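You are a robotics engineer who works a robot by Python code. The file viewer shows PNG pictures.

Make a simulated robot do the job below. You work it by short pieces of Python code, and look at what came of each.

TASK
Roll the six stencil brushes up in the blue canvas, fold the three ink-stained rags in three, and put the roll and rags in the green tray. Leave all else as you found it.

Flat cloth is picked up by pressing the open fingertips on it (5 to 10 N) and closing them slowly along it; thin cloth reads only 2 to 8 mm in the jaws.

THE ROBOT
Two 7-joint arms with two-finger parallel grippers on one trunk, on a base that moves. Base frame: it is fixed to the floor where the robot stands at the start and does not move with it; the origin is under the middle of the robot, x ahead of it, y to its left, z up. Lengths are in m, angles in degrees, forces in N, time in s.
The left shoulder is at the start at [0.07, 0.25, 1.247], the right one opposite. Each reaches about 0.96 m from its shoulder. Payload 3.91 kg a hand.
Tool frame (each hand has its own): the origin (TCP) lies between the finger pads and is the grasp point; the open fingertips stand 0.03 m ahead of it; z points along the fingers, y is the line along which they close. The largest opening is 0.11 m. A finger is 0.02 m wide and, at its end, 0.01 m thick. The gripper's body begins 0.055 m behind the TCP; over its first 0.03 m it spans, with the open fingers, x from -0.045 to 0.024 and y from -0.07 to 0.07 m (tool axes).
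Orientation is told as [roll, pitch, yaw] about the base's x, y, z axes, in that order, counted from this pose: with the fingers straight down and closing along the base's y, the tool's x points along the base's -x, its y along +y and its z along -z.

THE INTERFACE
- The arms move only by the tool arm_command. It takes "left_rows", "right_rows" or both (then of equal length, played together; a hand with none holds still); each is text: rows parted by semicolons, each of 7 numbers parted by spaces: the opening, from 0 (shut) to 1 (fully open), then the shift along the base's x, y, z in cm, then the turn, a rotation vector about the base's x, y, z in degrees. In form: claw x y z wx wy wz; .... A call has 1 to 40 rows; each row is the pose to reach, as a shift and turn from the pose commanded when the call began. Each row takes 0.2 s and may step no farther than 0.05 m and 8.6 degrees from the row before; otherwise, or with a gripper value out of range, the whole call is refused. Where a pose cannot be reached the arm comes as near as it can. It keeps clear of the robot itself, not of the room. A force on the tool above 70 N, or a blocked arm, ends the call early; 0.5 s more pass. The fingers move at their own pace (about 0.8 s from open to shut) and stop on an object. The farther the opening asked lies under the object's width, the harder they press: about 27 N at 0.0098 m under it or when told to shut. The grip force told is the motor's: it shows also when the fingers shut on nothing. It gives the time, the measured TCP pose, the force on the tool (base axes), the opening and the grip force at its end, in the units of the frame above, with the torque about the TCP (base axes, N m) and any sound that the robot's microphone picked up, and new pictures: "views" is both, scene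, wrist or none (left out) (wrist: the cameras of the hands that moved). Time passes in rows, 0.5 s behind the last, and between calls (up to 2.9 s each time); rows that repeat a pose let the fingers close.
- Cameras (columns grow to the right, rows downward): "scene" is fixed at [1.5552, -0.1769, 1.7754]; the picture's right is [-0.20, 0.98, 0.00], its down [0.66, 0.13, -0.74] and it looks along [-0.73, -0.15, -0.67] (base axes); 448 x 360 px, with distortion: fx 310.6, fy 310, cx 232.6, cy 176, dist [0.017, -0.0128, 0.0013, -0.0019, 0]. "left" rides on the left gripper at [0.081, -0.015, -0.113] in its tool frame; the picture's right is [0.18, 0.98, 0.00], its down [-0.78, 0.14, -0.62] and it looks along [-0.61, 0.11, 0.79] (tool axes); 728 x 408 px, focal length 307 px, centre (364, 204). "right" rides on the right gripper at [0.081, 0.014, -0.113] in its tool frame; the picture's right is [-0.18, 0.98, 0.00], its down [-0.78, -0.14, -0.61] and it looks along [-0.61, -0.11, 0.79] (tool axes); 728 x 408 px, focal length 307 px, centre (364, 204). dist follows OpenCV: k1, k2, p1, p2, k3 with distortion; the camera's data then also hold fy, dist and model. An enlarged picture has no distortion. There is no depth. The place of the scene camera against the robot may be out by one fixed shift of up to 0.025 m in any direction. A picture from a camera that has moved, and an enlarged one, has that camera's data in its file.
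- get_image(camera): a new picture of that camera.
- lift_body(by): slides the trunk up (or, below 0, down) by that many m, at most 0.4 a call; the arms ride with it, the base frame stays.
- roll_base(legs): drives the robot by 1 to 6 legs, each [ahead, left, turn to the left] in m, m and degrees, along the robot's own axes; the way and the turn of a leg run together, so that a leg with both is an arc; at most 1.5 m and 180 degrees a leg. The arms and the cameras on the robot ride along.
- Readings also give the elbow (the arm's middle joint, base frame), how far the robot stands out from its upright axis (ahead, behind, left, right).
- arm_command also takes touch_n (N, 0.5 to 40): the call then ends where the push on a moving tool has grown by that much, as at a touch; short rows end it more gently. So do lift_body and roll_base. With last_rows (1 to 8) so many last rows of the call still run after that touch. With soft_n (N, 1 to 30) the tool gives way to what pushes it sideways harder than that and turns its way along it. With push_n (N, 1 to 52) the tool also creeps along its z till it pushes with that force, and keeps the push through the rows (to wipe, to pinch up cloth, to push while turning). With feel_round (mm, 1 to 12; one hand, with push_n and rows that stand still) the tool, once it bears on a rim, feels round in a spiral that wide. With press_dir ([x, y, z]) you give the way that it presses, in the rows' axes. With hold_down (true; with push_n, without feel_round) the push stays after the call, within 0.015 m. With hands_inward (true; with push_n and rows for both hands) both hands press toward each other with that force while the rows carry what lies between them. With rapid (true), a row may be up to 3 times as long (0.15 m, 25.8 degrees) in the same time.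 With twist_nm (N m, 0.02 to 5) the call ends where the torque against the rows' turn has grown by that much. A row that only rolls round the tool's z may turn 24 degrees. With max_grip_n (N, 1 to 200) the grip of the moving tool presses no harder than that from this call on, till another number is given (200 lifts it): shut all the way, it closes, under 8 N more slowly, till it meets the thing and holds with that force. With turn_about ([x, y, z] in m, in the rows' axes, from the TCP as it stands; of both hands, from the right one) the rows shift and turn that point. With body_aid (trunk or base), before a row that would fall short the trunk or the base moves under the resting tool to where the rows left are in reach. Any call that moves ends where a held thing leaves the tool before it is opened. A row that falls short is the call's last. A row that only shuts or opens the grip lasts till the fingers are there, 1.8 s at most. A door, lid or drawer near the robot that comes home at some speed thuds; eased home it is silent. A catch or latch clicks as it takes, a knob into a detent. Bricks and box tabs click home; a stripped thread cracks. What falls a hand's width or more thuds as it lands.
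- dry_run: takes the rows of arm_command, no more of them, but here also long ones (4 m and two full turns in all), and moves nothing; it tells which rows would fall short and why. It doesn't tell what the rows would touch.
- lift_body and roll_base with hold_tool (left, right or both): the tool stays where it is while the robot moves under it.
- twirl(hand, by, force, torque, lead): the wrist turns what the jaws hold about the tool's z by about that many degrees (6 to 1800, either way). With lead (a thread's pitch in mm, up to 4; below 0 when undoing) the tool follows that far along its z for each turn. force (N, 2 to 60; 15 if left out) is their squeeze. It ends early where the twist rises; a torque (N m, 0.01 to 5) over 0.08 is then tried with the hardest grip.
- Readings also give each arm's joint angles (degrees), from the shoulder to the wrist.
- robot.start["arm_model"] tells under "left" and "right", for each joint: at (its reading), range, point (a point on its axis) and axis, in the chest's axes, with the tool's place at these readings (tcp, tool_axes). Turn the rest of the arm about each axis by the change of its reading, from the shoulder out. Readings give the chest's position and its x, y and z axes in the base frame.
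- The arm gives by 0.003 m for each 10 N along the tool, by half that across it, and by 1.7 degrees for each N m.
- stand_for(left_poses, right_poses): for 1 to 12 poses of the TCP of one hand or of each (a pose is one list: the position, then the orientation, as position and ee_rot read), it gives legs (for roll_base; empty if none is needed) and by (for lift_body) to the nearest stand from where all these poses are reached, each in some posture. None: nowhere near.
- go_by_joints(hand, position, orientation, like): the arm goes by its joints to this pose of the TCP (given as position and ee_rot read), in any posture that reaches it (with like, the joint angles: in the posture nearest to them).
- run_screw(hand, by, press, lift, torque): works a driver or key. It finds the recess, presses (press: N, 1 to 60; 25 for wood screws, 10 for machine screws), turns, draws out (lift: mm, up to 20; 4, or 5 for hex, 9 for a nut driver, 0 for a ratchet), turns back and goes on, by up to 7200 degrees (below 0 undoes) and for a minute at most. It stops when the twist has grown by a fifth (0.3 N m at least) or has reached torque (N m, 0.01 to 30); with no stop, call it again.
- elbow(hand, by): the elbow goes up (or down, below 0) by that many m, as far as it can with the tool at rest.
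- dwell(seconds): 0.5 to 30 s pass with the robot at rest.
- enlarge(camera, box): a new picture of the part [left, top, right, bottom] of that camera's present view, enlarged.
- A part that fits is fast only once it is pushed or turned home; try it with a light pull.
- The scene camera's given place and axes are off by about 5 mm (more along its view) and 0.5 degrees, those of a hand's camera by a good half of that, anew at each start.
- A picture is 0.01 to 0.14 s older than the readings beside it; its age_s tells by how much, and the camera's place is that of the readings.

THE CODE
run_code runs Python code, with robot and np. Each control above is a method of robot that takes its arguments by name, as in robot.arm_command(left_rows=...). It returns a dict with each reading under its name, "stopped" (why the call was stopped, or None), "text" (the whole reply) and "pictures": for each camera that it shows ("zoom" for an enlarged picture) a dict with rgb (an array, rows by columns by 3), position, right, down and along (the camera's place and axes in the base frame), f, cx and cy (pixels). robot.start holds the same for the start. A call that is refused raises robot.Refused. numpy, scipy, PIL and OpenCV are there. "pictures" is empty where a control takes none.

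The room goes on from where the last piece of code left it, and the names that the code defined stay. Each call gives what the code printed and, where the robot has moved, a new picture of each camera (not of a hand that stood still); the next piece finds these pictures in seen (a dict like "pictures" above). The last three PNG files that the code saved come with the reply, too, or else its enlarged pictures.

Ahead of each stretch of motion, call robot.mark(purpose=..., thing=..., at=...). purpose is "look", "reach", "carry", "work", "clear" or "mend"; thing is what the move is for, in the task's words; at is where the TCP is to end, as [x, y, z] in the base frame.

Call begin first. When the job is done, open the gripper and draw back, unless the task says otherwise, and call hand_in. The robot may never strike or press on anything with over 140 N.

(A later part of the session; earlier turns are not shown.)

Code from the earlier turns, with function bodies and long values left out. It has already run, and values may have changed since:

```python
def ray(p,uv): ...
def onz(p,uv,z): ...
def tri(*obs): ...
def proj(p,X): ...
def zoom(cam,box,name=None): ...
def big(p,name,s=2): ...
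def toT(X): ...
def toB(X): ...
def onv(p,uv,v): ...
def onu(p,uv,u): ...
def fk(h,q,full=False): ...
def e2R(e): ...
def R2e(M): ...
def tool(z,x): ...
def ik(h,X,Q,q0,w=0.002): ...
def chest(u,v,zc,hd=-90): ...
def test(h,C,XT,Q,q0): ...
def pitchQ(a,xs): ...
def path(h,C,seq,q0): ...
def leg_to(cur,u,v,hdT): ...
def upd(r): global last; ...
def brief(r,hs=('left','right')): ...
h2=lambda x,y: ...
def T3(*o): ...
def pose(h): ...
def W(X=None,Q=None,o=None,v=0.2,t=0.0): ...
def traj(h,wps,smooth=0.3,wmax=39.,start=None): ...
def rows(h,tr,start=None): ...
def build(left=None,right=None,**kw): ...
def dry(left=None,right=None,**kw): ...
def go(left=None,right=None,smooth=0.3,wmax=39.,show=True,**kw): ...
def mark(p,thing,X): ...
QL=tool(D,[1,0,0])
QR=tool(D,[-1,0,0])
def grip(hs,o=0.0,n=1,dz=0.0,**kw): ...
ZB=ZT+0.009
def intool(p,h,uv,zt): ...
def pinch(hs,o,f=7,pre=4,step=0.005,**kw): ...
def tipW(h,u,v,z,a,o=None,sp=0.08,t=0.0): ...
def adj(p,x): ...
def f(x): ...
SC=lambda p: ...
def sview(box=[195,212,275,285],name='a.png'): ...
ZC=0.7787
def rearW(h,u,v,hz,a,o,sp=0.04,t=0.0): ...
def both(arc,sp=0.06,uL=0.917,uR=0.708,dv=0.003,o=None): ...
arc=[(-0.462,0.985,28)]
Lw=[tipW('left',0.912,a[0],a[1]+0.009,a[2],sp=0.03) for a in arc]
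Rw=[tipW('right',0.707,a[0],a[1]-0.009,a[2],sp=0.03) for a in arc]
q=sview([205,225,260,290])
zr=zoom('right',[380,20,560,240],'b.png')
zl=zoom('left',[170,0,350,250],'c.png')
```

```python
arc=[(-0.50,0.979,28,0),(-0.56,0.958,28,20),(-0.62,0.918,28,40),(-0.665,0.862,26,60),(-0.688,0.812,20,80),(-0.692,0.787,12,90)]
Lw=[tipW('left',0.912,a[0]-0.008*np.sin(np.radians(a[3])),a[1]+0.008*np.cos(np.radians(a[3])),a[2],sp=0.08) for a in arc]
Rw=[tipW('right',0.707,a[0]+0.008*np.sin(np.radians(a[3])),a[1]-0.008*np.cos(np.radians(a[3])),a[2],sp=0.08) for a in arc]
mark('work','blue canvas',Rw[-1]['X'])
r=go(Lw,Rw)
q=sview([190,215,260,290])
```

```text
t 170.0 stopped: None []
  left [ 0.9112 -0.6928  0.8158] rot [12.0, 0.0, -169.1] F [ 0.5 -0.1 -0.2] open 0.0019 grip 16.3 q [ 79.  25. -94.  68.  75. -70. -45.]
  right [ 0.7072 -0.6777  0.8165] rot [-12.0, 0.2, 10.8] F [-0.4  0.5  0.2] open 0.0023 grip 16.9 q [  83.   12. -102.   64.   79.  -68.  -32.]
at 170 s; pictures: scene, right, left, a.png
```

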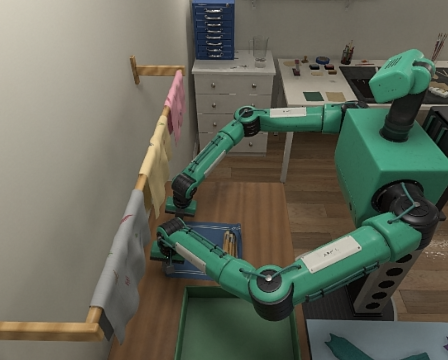

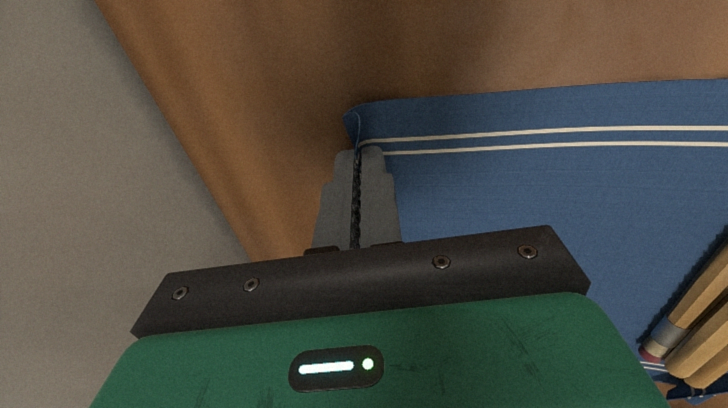

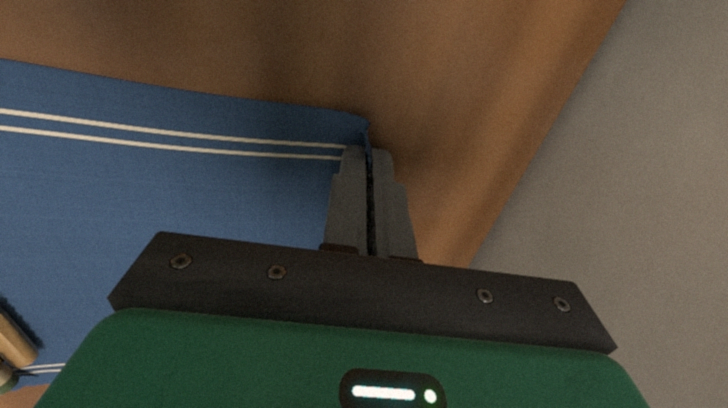

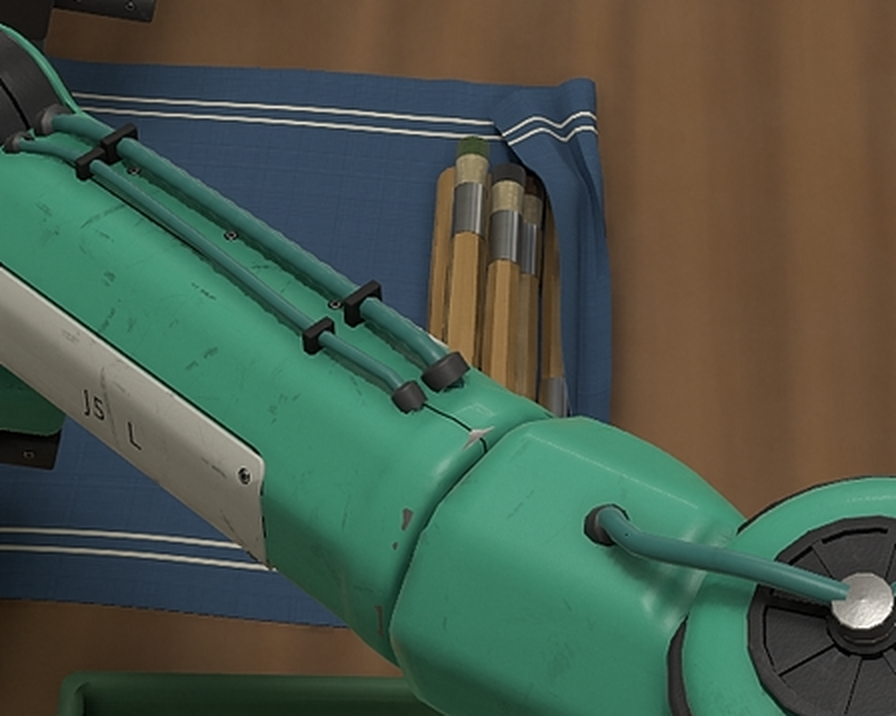

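```python
mark('reach','blue canvas',[0.708,-0.46,0.85])
Lw=[tipW('left',0.912,-0.70,0.787,8,o=0.016,t=0.5),W([0.912,-0.69,0.85],QL,0.02,v=0.1),W([0.922,-0.47,0.86],o=0.03),W([0.925,-0.46,0.85],v=0.06)]
Rw=[tipW('right',0.707,-0.684,0.787,8,o=0.016,t=0.5),W([0.707,-0.675,0.85],QR,0.02,v=0.1),W([0.708,-0.47,0.86],o=0.03),W([0.708,-0.46,0.85],v=0.06)]
r=go(Lw,Rw)
q=sview([205,212,265,290])
zr=zoom('right',[290,70,450,250],'b.png');zl=zoom('left',[280,70,440,250],'c.png')
```

```text
t 172.9 stopped: None []
  left [ 0.9253 -0.4602  0.8498] rot [0.4, 0.1, -169.1] F [ 0.4 -0.1 -0.4] open 0.0285 grip 0.1 q [ 81.  45. -96. 112.  79. -81. -23.]
  right [ 0.7076 -0.4596  0.8499] rot [0.0, -0.2, 10.7] F [-0.4 -0.1  0.4] open 0.0296 grip 0.1 q [  86.   23. -101.  104.   83.  -78.   -7.]
at 173 s; pictures: scene, right, left, a.png, b.png, c.png
```

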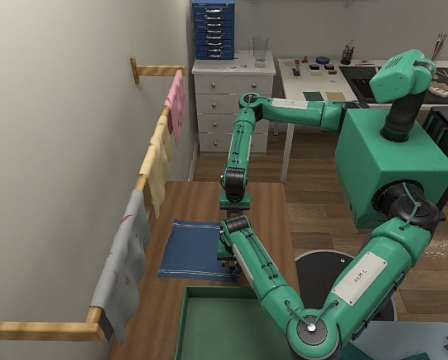

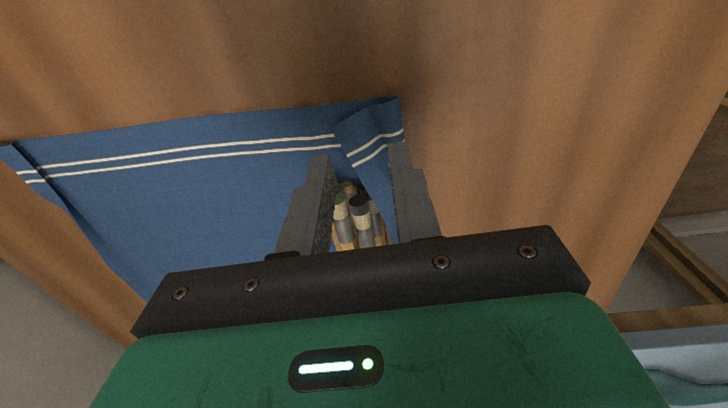

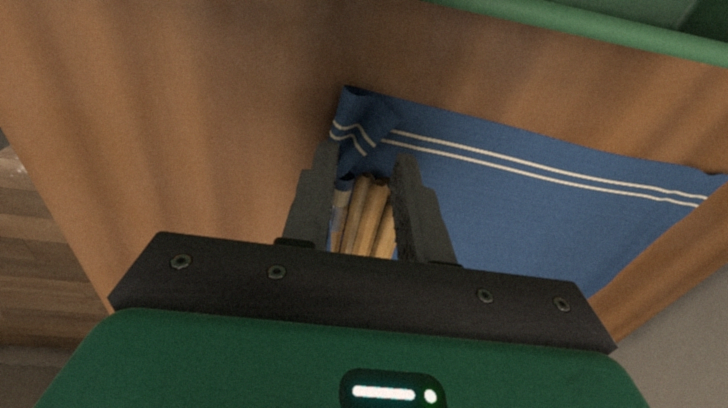

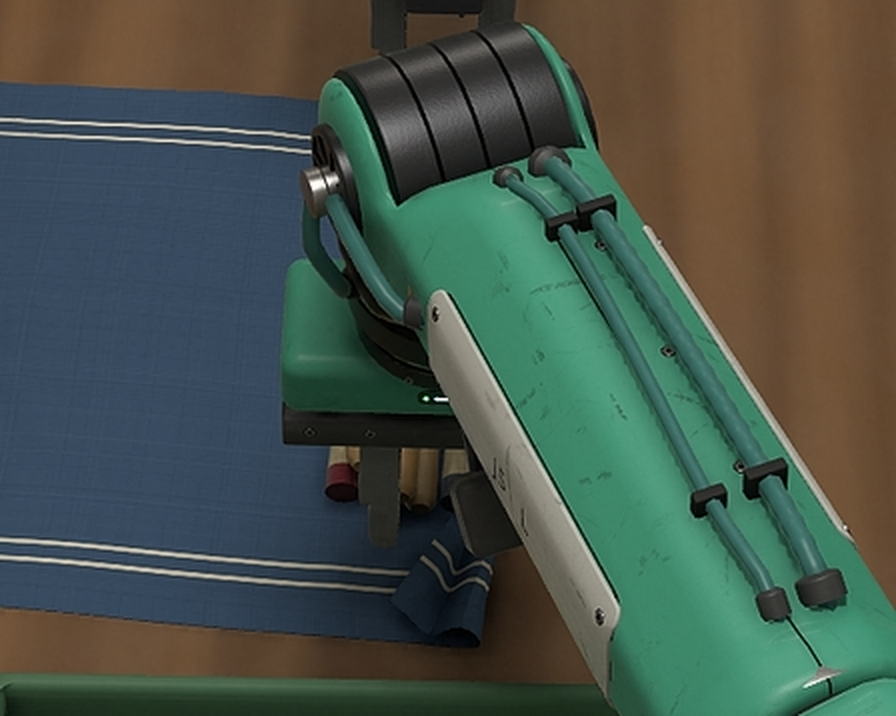

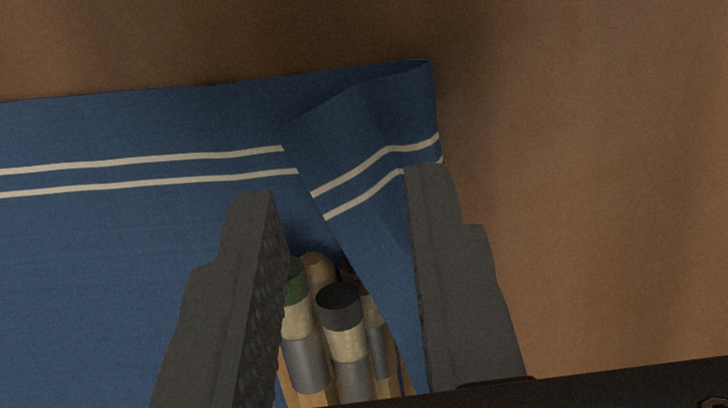

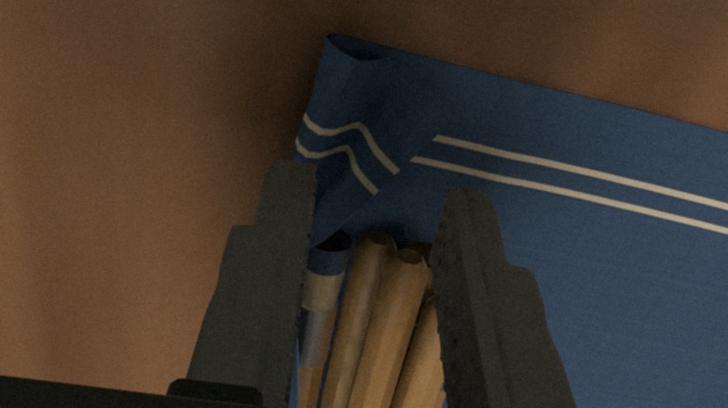

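```python
for n,a,b in [('corner',(437,102),(390,600)),('s1',(398,173),(418,557)),('s2',(377,193),(431,541)),('val1',(360,124),(455,586)),('val2',(349,147),(459,567))]:
    print(n,*T3((zl,a),(q,h2(*b))))
for z in (0.785,0.795,0.80): print(z,[toT(onz(zr,a,z)).round(3) for a in [(283,133),(311,196),(325,218),(386,147),(395,173)]])
print('brush +u ends',[toT(onz(q,h2(*a),ZB)).round(3) for a in [(342,490),(425,503)]])
print('far edge',toT(onz(seen['right'],(20,143),ZC)),toT(onz(seen['left'],(712,176),ZC)))
```

```text
corner [ 0.9414 -0.4759  0.7939] [0.0025, 0.0025]
s1 [ 0.9246 -0.4675  0.7992] [0.0001, 0.0001]
s2 [ 0.92   -0.4627  0.803 ] [0.0, 0.0]
val1 [ 0.9389 -0.4544  0.8044] [0.0009, 0.0009]
val2 [ 0.9364 -0.4526  0.8132] [0.0004, 0.0004]
0.785 [array([ 0.703, -0.477,  0.785]), array([ 0.723, -0.473,  0.785]), array([ 0.731, -0.471,  0.785]), array([ 0.712, -0.45 ,  0.785]), array([ 0.721, -0.448,  0.785])]
0.795 [array([ 0.699, -0.475,  0.795]), array([ 0.718, -0.472,  0.795]), array([ 0.726, -0.469,  0.795]), array([ 0.707, -0.449,  0.795]), array([ 0.715, -0.448,  0.795])]
0.8 [array([ 0.697, -0.474,  0.8  ]), array([ 0.715, -0.471,  0.8  ]), array([ 0.723, -0.469,  0.8  ]), array([ 0.705, -0.449,  0.8  ]), array([ 0.713, -0.448,  0.8  ])]
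brush +u ends [array([ 0.888, -0.498,  0.786]), array([ 0.893, -0.465,  0.786])]
far edge [ 0.6784 -0.6838  0.7787] [ 0.9337 -0.7134  0.7787]
at 173 s; pictures: none, as the robot has not moved
```

```python
mark('reach','blue canvas',[0.71,-0.4645,0.812])
r=go([W([0.927,-0.4655,0.835],o=0.032,v=0.05),W([0.927,-0.4655,0.8128],v=0.035)],[W([0.710,-0.4645,0.835],o=0.032,v=0.05),W([0.710,-0.4645,0.8118],v=0.035)])
r=grip(['left','right'],0.0)
if min(r['left_opening'],r['right_opening'])>0.0004:
    arc=[(-0.462,0.805,-6),(-0.470,0.820,-16),(-0.486,0.820,-28),(-0.502,0.808,-40)]
    Lw=[tipW('left',0.927,*a,sp=0.04) for a in arc];Rw=[tipW('right',0.710,*a,sp=0.04) for a in arc]
    mark('work','blue canvas',Rw[-1]['X'])
    r=go(Lw,Rw)
q=sview([205,212,265,290])
zr=zoom('right',[290,50,450,250],'b.png');zl=zoom('left',[280,50,440,250],'c.png')
```

```text
t 174.7 stopped: None []
  left [ 0.9269 -0.4651  0.8132] rot [0.3, 0.1, -169.1] F [ 0.3 -0.2 -0.3] open 0.0315 grip 0.0 q [ 77.  44. -97. 109.  76. -78. -24.]
  right [ 0.7101 -0.4639  0.8115] rot [0.1, -0.1, 10.8] F [-0.7  0.   0.2] open 0.0327 grip 0.1 q [  83.   22. -104.  101.   80.  -75.   -8.]
t 176.7 stopped: None []
  left [ 0.9272 -0.4656  0.8131] rot [0.0, -0.1, -169.1] F [ 0.3 -0.1 -0.2] open 0.0019 grip 16.3 q [ 77.  44. -97. 109.  76. -78. -24.]
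  right [ 0.7102 -0.4643  0.8123] rot [0.1, 0.0, 10.8] F [-0.7  0.2  0.3] open 0.0023 grip 16.0 q [  83.   22. -104.  101.   80.  -75.   -8.]
t 179.8 stopped: None []
  left [ 0.9267 -0.5208  0.8311] rot [-39.4, 0.1, -169.3] F [ 0.2 -0.4 -0.5] open 0.0019 grip 16.0 q [  77.   27.  -94.   70.  109. -106.  -47.]
  right [ 0.7103 -0.5207  0.8309] rot [39.6, -0.1, 10.7] F [-0.8 -0.   0.2] open 0.0023 grip 16.5 q [  78.   10.  -96.   61.  115. -101.  -38.]
at 180 s; pictures: scene, right, left, a.png, b.png, c.png
```

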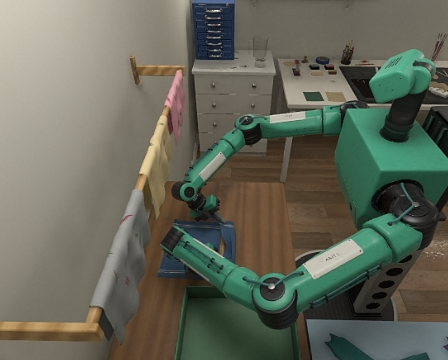

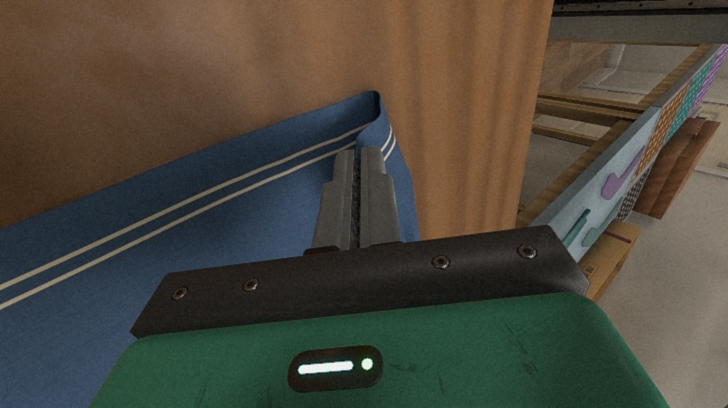

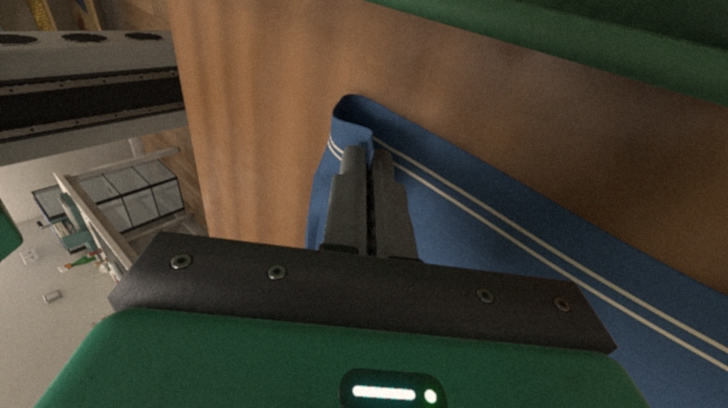

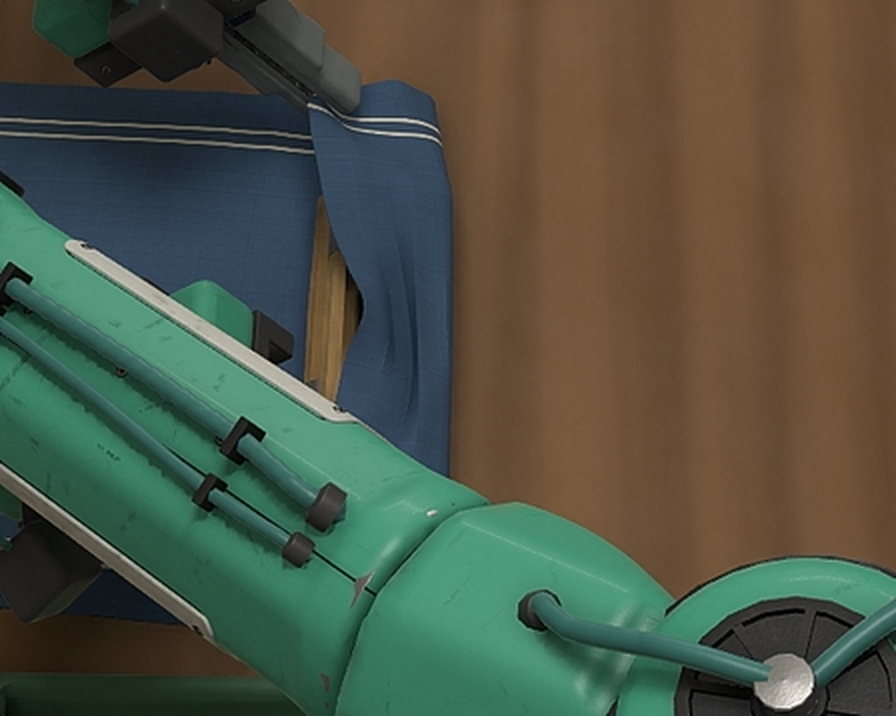

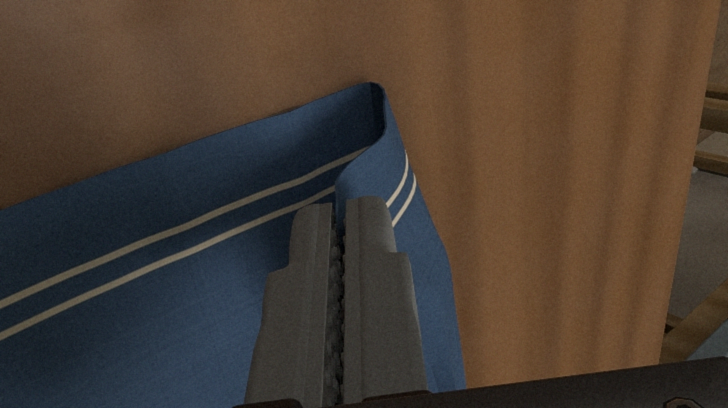

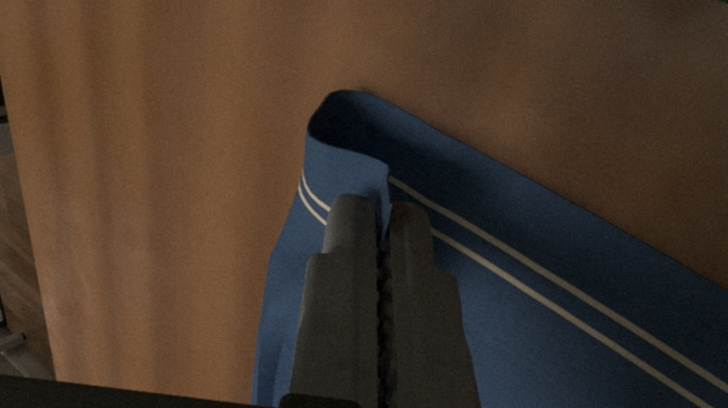

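```python
print('front brush',toT(onz(q,h2(312,290),ZB)),'rear',toT(onz(q,h2(452,290),ZB)),'edge mid',toT(onz(q,h2(362,305),0.808)))
Lw=[tipW('left',0.931,-0.508,0.807,-42,sp=0.02),tipW('left',0.932,-0.514,0.797,-44,sp=0.02)]
Rw=[tipW('right',0.706,-0.508,0.807,-42,sp=0.02),tipW('right',0.705,-0.513,0.797,-44,sp=0.02)]
mark('work','blue canvas',Rw[-1]['X'])
r=go(Lw,Rw)
q=sview([205,212,265,290])
```

```text
front brush [ 0.7937 -0.5134  0.7855] rear [ 0.7928 -0.4553  0.7855] edge mid [ 0.8169 -0.4918  0.808 ]
t 181.6 stopped: None []
  left [ 0.9322 -0.5361  0.819 ] rot [-44.2, 0.0, -169.2] F [ 0.1 -0.   0. ] open 0.0019 grip 16.7 q [  78.   23. -100.   60.  114. -108.  -53.]
  right [ 0.7048 -0.5346  0.8183] rot [44.1, 0.0, 10.6] F [-0.5 -0.   0.2] open 0.0023 grip 16.4 q [  76.    7.  -96.   51.  116. -106.  -43.]
at 182 s; pictures: scene, right, left, a.png
```

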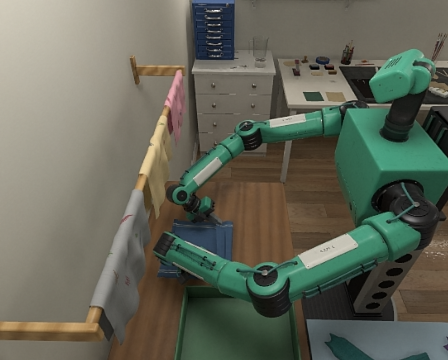

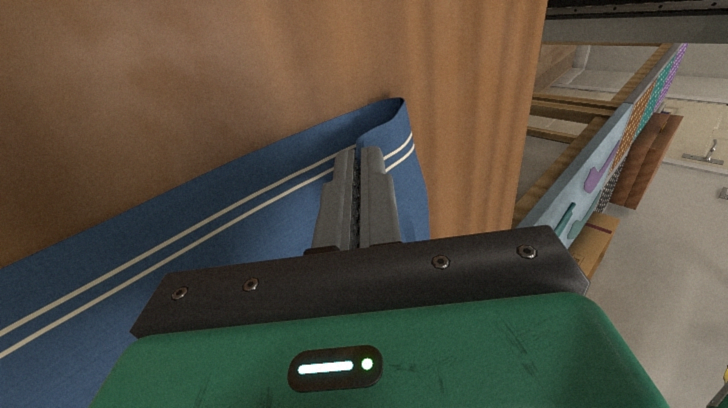

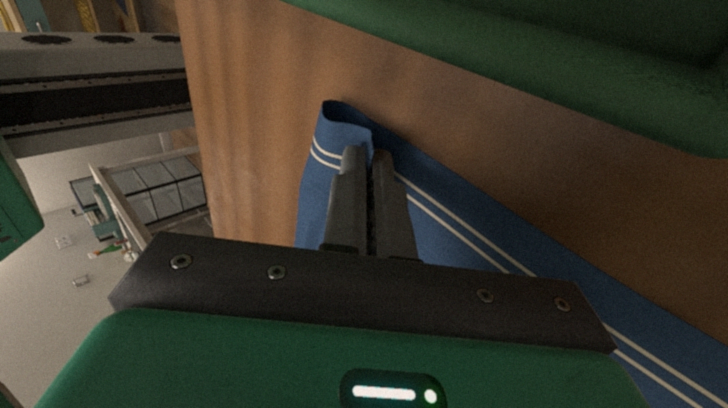

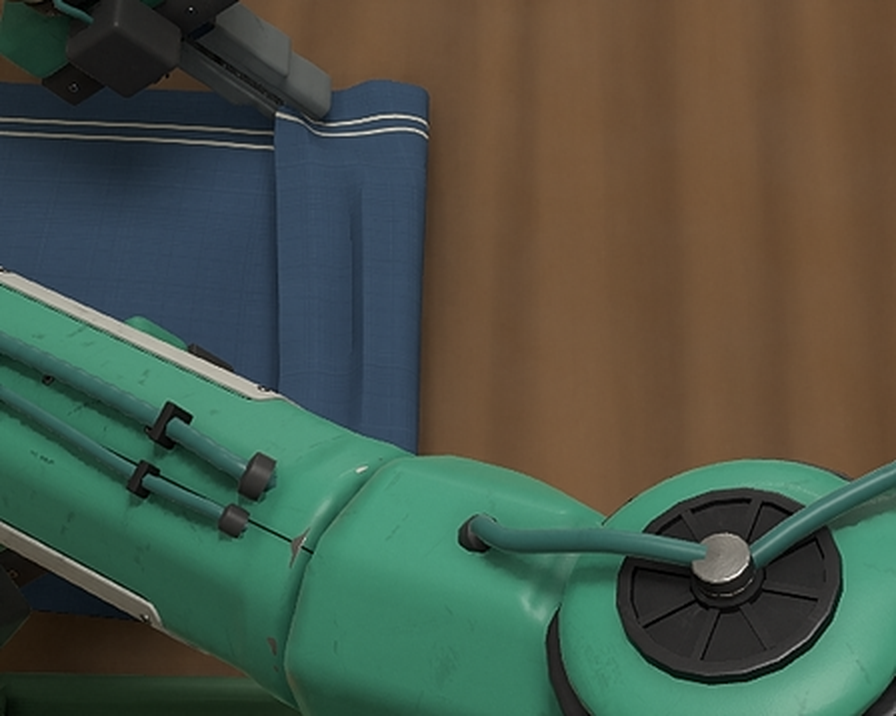

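```python
mark('reach','blue canvas',[0.706,-0.68,0.835])
Lw=[tipW('left',0.932,-0.515,0.795,-42,o=0.012,t=0.5),tipW('left',0.932,-0.545,0.815,-36,o=0.016,sp=0.06),tipW('left',0.92,-0.62,0.825,-10,o=0.03,sp=0.14),tipW('left',0.91,-0.70,0.808,0,sp=0.12)]
Rw=[tipW('right',0.705,-0.514,0.795,-42,o=0.012,t=0.5),tipW('right',0.705,-0.544,0.815,-36,o=0.016,sp=0.06),tipW('right',0.705,-0.61,0.825,-10,o=0.03,sp=0.14),tipW('right',0.703,-0.68,0.808,0,sp=0.12)]
t=dry(Lw,Rw)['text']
if 'every row' in t:
    r=go(Lw,Rw)
    q=sview([195,212,255,290])
```

```text
14 rows: every row is in reach
t 185.0 stopped: None []
  left [ 0.9101 -0.6993  0.8376] rot [-0.3, 0.0, -169.4] F [ 0.5  0.  -0.2] open 0.0296 grip 0.2 q [ 84.  19. -99.  54.  92. -78. -56.]
  right [ 0.7028 -0.6807  0.8376] rot [0.2, 0.2, 11.1] F [-0.5  0.2  0.3] open 0.0289 grip 0.1 q [  84.    8. -100.   53.   92.  -78.  -44.]
at 185 s; pictures: scene, right, left, a.png
```

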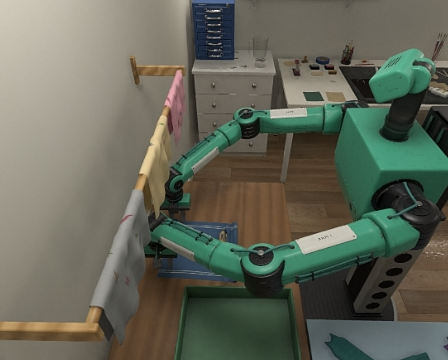

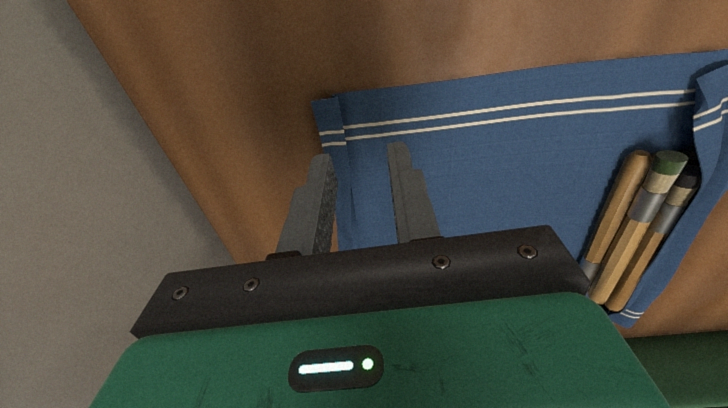

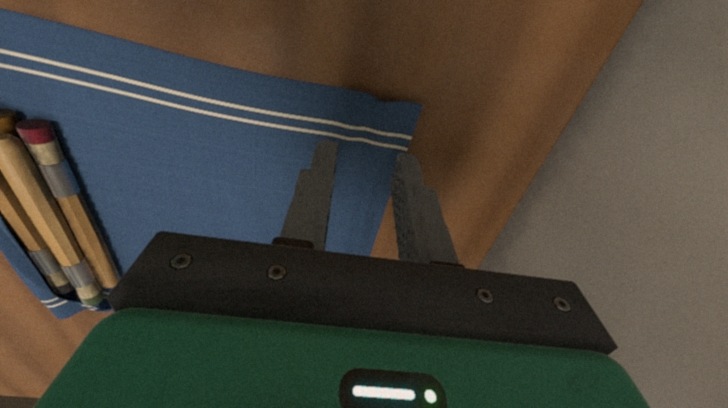

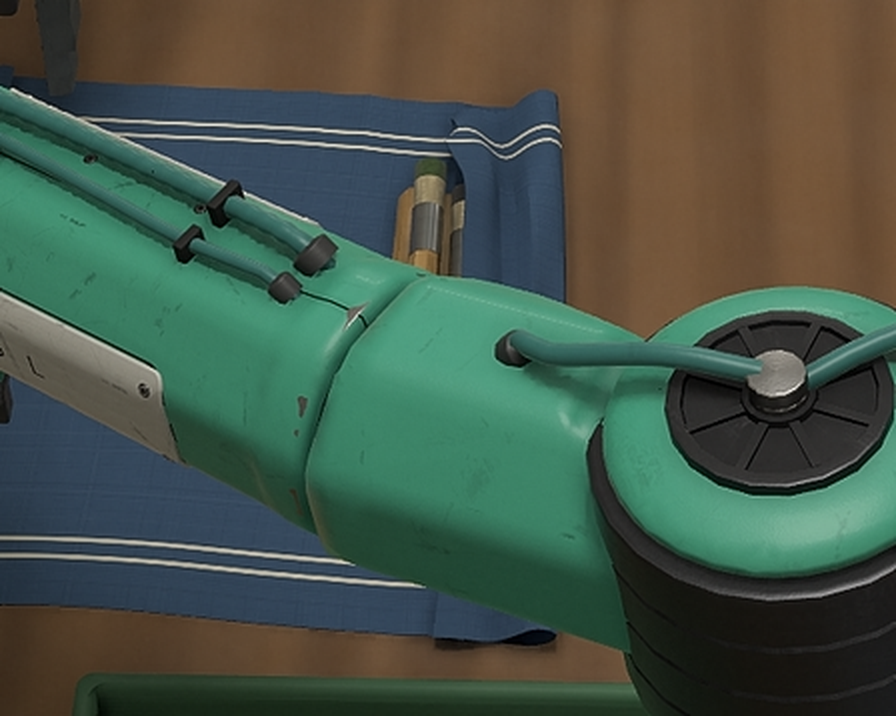

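```python
p=seen['left'];eL=[toT(onz(p,a,ZC)) for a in [(421,105),(371,255)]]
p=seen['right'];eR=[toT(onz(p,a,ZC+.002)) for a in [(311,101),(338,248)]];print(eL,eR)
print('front brush',toT(onz(seen['right'],(638,156),ZB)),toT(onz(seen['left'],(35,127),ZB)))
uL,uR=0.908,0.703
vL=np.interp(uL,[eL[1][0],eL[0][0]],[eL[1][1],eL[0][1]])+0.017;vR=np.interp(uR,[eR[0][0],eR[1][0]],[eR[0][1],eR[1][1]])+0.012;print(vL,vR)
mark('work','blue canvas',[uR,vR,0.808])
r=go([W([uL,vL,0.82],o=0.025,v=0.05),W([uL,vL,0.808],v=0.025)],[W([uR,vR,0.82],o=0.025,v=0.05),W([uR,vR,0.8065],v=0.025)])
r=pinch(['left','right'],0.025,f=6,pre=2,step=0.0065)
```

```text
[array([ 0.9351, -0.7277,  0.7787]), array([ 0.8086, -0.723 ,  0.7787])] [array([ 0.6764, -0.705 ,  0.7807]), array([ 0.7925, -0.7164,  0.7807])]
front brush [ 0.7421 -0.5174  0.7855] [ 0.8863 -0.512   0.7855]
-0.7096517550317073 -0.6956349772755906
t 186.9 stopped: None []
  left [ 0.9075 -0.7102  0.8083] rot [-0.4, -0.1, -169.5] F [-0.1 -0.1  0.9] open 0.0236 grip 0.5 q [ 81.  16. -98.  48.  91. -76. -59.]
  right [ 0.7032 -0.6956  0.8066] rot [0.3, 0.2, 11.1] F [-0.5 -0.   0.3] open 0.0258 grip 0.0 q [  81.    4. -100.   44.   91.  -76.  -48.]
t 194.5 stopped: None []
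  left [ 0.9074 -0.71    0.8082] rot [-0.3, 0.2, -169.3] F [0.1 1.  5.7] open 0.0023 grip 16.4 q [ 81.  16. -98.  47.  91. -76. -59.]
  right [ 0.7033 -0.6954  0.8045] rot [0.1, 0.1, 11.0] F [0.  0.6 5.6] open 0.0065 grip 17.4 q [  81.    4. -100.   44.   91.  -76.  -49.]
at 195 s; pictures: scene, right, left
```

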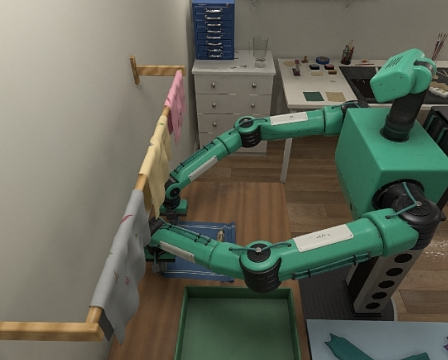

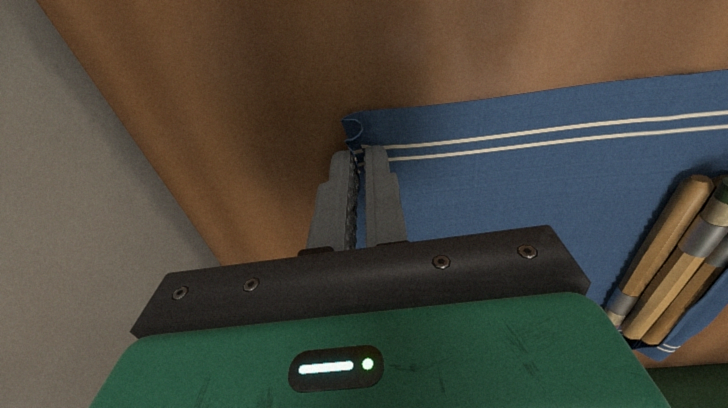

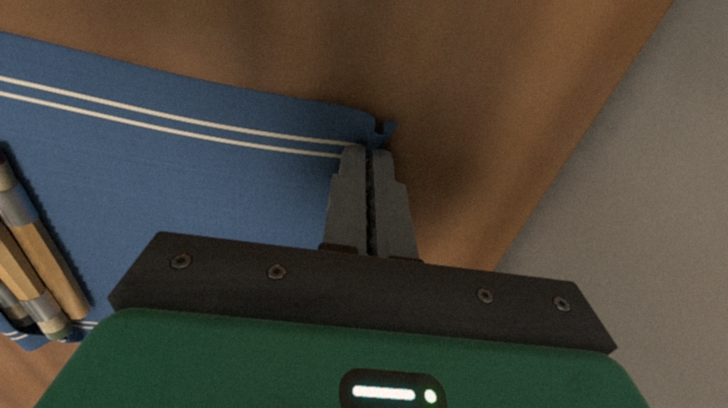

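```python
def arcW(h,u,c,R,angs,pits,sp=0.08):
    "angs from far-side horizontal (0) over the top (90) to my side (180)"
    return [tipW(h,u,c[0]-R*np.cos(np.radians(a)),c[1]+R*np.sin(np.radians(a)),p,sp=sp) for a,p in zip(angs,pits)]
Lw=arcW('left',uL,(-0.528,0.785),0.179,[4,20,40,60,76,90],[3,15,25,28,28,28])+[tipW('left',uL,-0.515,0.973,28,sp=0.03)]
Rw=arcW('right',uR,(-0.533,0.785),0.159,[4,20,40,60,76,90],[3,15,25,28,28,28],sp=0.071)+[tipW('right',uR,-0.519,0.953,28,sp=0.03)]
mark('work','blue canvas',Rw[-1]['X'])
r=go(Lw,Rw)
q=sview([200,222,255,290])
zr=zoom('right',[380,20,580,240],'b.png');zl=zoom('left',[150,0,350,250],'c.png')
```

```text
t 199.6 stopped: None []
  left [ 0.9082 -0.5009  0.9964] rot [28.2, 0.1, -169.3] F [ 0.3 -0.5 -0.3] open 0.0023 grip 16.6 q [100.  46. -99. 122.  67. -78. -11.]
  right [ 0.7034 -0.5045  0.9762] rot [-27.9, -0.2, 10.8] F [-0.5 -0.3  0.4] open 0.0061 grip 16.5 q [ 101.   25. -103.  114.   67.  -79.    4.]
at 200 s; pictures: scene, right, left, a.png, b.png, c.png
```

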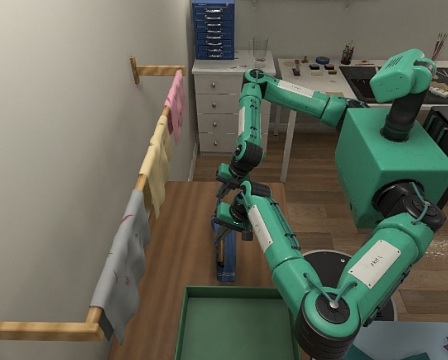

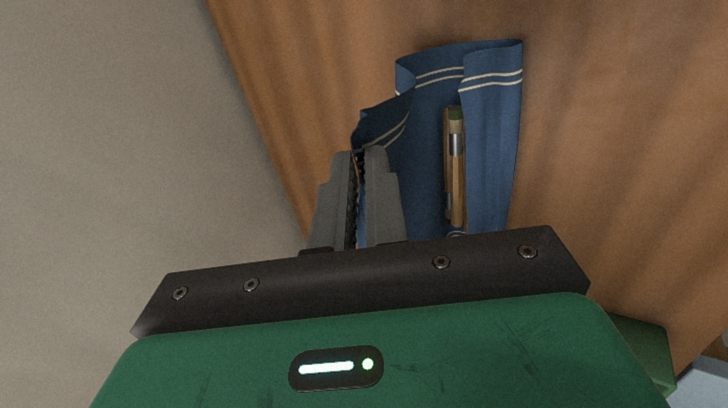

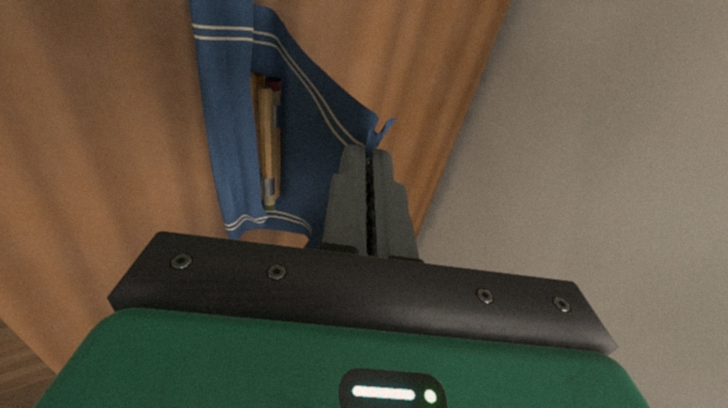

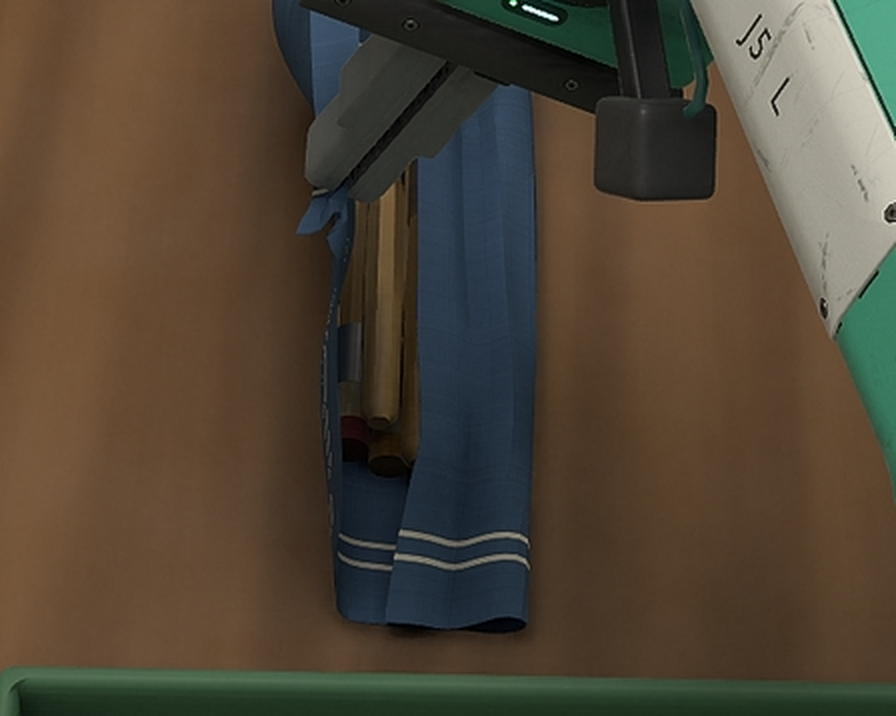

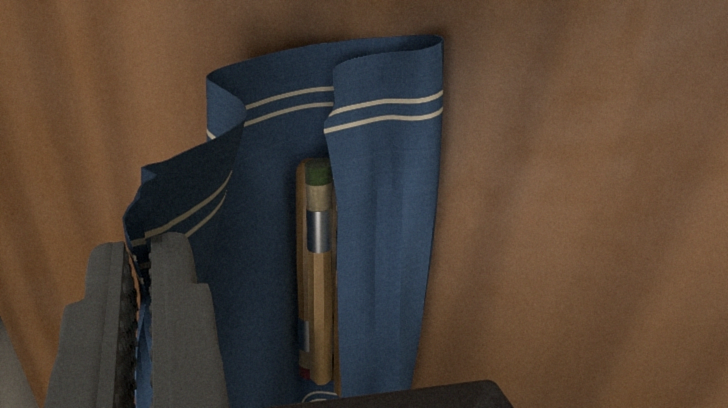

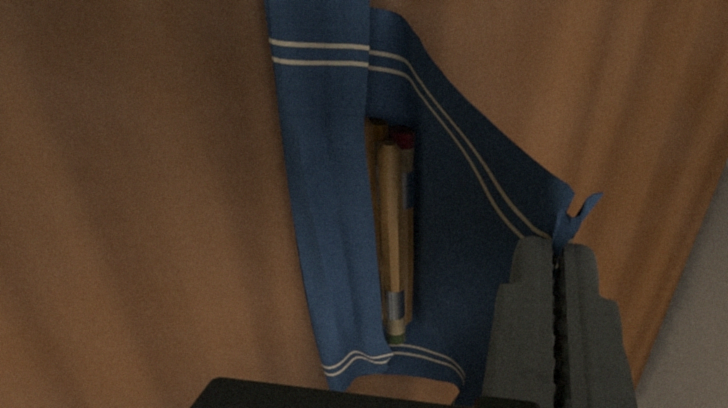

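```python
Lw=[tipW('left',uL,-0.506,0.980,28,sp=0.025)]+arcW('left',uL,(-0.508,0.805),0.172,[108,126,144,160,174],[28]*5,sp=0.09)+[tipW('left',uL,-0.352,0.790,26,sp=0.05)]
Rw=[tipW('right',uR,-0.510,0.973,28,sp=0.048)]+arcW('right',uR,(-0.512,0.805),0.165,[108,126,144,160,174],[28]*5,sp=0.0865)+[tipW('right',uR,-0.363,0.789,26,sp=0.05)]
t=dry(Lw,Rw)['text']
if 'every row' in t:
    mark('work','blue canvas',Rw[-1]['X'])
    r=go(Lw,Rw)
    q=sview([200,212,280,290])
```

```text
22 rows: left hand would fall short: row 13, 14, 15, 16, 17, 18 (row 13: joint 4 at its end (1 is at the shoulder); short by 0.015 m and 0.0 degrees; another posture of the arm reaches the last pose; with body_aid the robot looks for a place from which the rows are in reach)
at 200 s; pictures: scene
```

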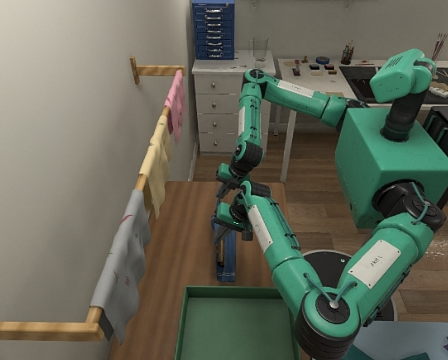

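```python
pt=[24,18,10,6,6]
Lw=[tipW('left',uL,-0.506,0.980,28,sp=0.025)]+arcW('left',uL,(-0.508,0.805),0.172,[108,126,144,160,174],pt,sp=0.09)+[tipW('left',uL,-0.352,0.787,14,sp=0.05)]
Rw=[tipW('right',uR,-0.510,0.973,28,sp=0.048)]+arcW('right',uR,(-0.512,0.805),0.165,[108,126,144,160,174],pt,sp=0.0865)+[tipW('right',uR,-0.363,0.786,14,sp=0.05)]
t=dry(Lw,Rw)['text']
if 'every row' in t:
    mark('work','blue canvas',Rw[-1]['X'])
    r=go(Lw,Rw)
    q=sview([200,212,280,290])
```

```text
22 rows: every row is in reach
t 204.6 stopped: None []
  left [ 0.9082 -0.3438  0.8162] rot [13.8, -0.4, -169.2] F [ 0.  -0.3  0. ] open 0.0023 grip 16.6 q [  81.   47. -111.  135.   52.  -76.    5.]
  right [ 0.7031 -0.3551  0.8155] rot [-14.0, 0.3, 11.0] F [-0.5 -0.2  0.3] open 0.0065 grip 17.1 q [  86.   21. -112.  124.   59.  -78.   21.]
at 205 s; pictures: scene, right, left, a.png
```

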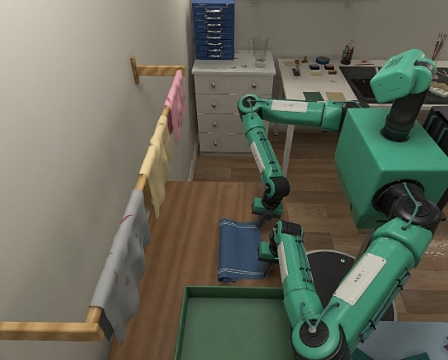

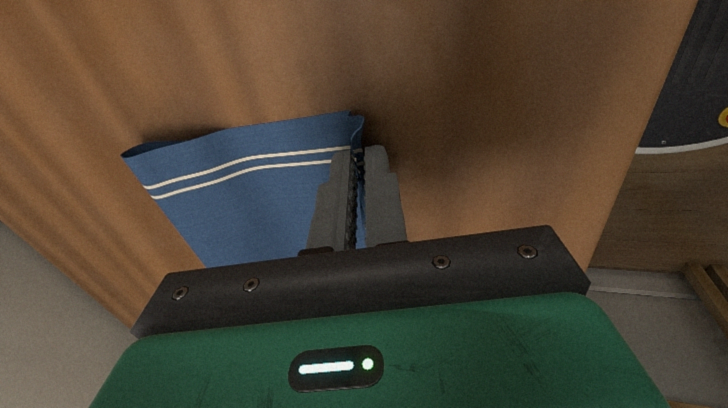

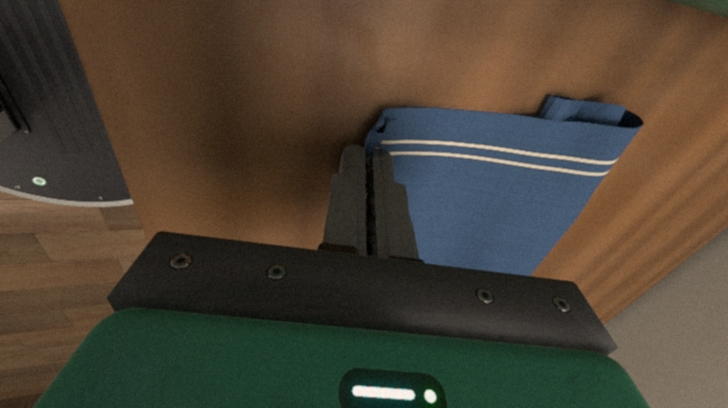

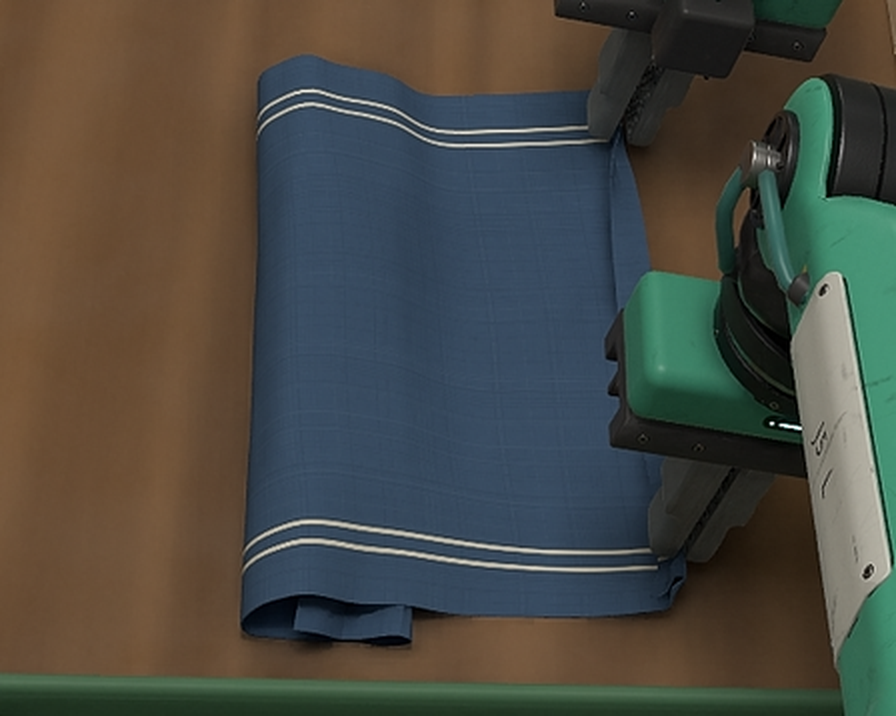

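```python
print('front',[toT(onz(q,h2(*a),0.795)).round(3) for a in [(258,130),(252,350),(243,570)]],'inner fold',toT(onz(q,h2(411,635),0.783)),'inner edge',toT(onz(q,h2(296,620),0.80)))
mark('reach','blue canvas',[0.816,-0.472,0.845])
Lw=[tipW('left',uL,-0.352,0.788,14,o=0.016,t=0.6),tipW('left',uL,-0.343,0.825,10,o=0.02,sp=0.07),W([0.94,-0.335,0.90],QL,v=0.15),W([1.05,-0.33,0.93],v=0.18)]
Rw=[tipW('right',uR,-0.363,0.788,14,o=0.02,t=0.6),tipW('right',uR,-0.354,0.825,10,sp=0.07),W([0.73,-0.41,0.865],QR,0.014,v=0.12),W([0.816,-0.472,0.862],v=0.12),W([0.816,-0.472,0.848],v=0.04)]
r=go(Lw,Rw)
r=go(None,[W([0.816,-0.472,0.828],v=0.015)],touch_n=1.2)
q=sview([200,212,280,290])
```

```text
front [array([ 0.717, -0.52 ,  0.795]), array([ 0.83 , -0.517,  0.795]), array([ 0.928, -0.516,  0.795])] inner fold [ 0.9471 -0.4524  0.783 ] inner edge [ 0.9513 -0.4952  0.8   ]
t 208.4 stopped: None []
  left [ 1.0503 -0.33    0.9298] rot [0.2, 0.2, -169.3] F [ 0.7 -0.  -0.3] open 0.0182 grip 0.2 q [  97.   73. -104.  136.   86.  -84.  -29.]
  right [ 0.8158 -0.4723  0.8477] rot [0.1, -0.3, 10.4] F [-0.4 -0.2  0.2] open 0.0137 grip 0.0 q [  86.    8. -102.   90.   86.  -77.   -5.]
t 210.4 stopped: stopped in row 7 (right hand): the force on the tool changed by as much as was asked; the commanded pose now lies on the row's line, as far along as the tool got []
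  right [ 0.8158 -0.472   0.8354] rot [0.1, -0.3, 10.4] F [-0.8 -0.3  1. ] open 0.0137 grip 0.0 q [  85.    7. -103.   89.   85.  -76.   -5.]
    right off by 0.0074
at 210 s; pictures: scene, right, left, a.png
```

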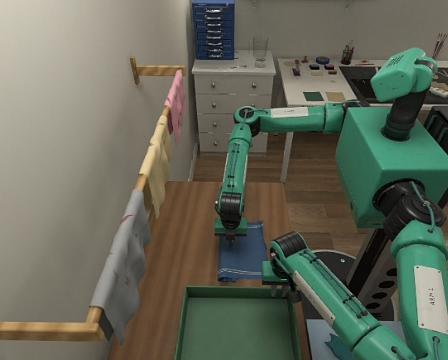

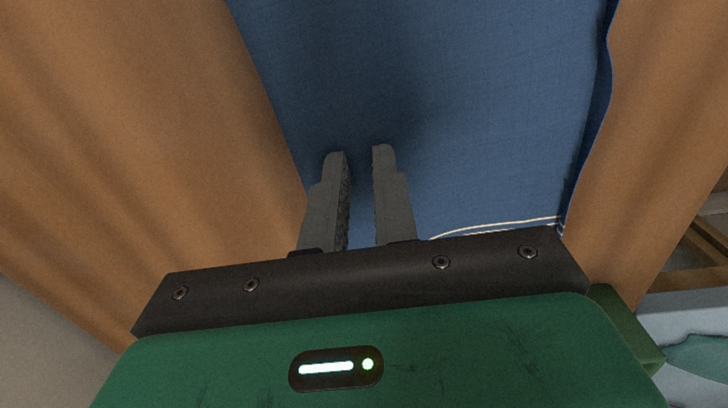

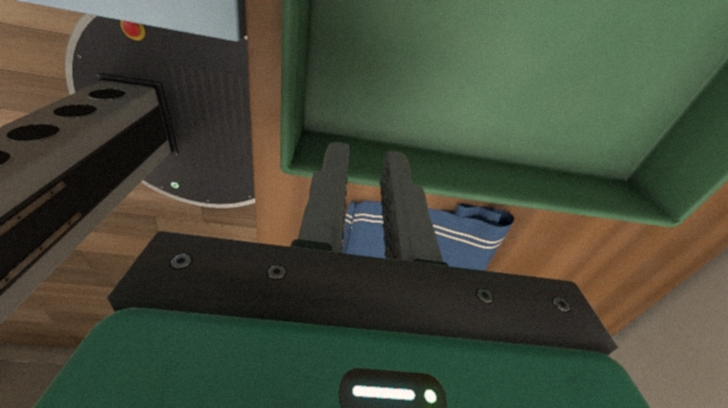

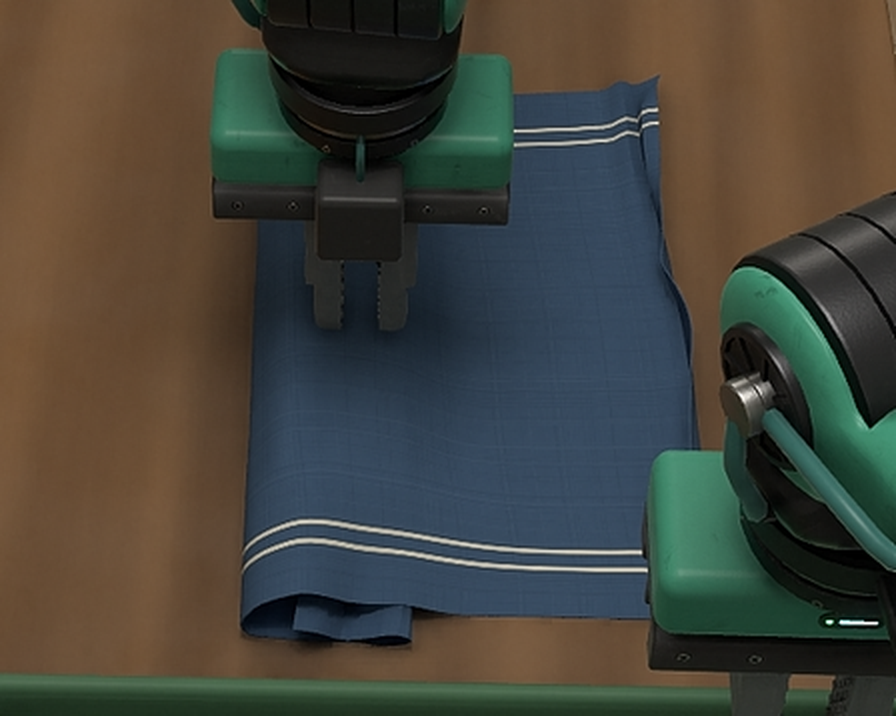

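```python
def stroke(h,dv,f=2.5,sp=0.022,du=0.0):
    X,Q=pose(h);mark('work','blue canvas',X+[du,dv,0])
    return go(**{h:[W(X+[du,dv,0],v=sp)]},push_n=f)
r=stroke('right',-0.05)
q=sview([195,212,275,290])
```

```text
t 213.4 stopped: None []
  right [ 0.8161 -0.5216  0.8308] rot [0.2, -0.2, 10.4] F [-0.8  0.4  0.7] open 0.0137 grip 0.7 q [  84.    6. -102.   79.   86.  -76.  -14.]
    right off by 0.0046
at 213 s; pictures: scene, right, a.png
```

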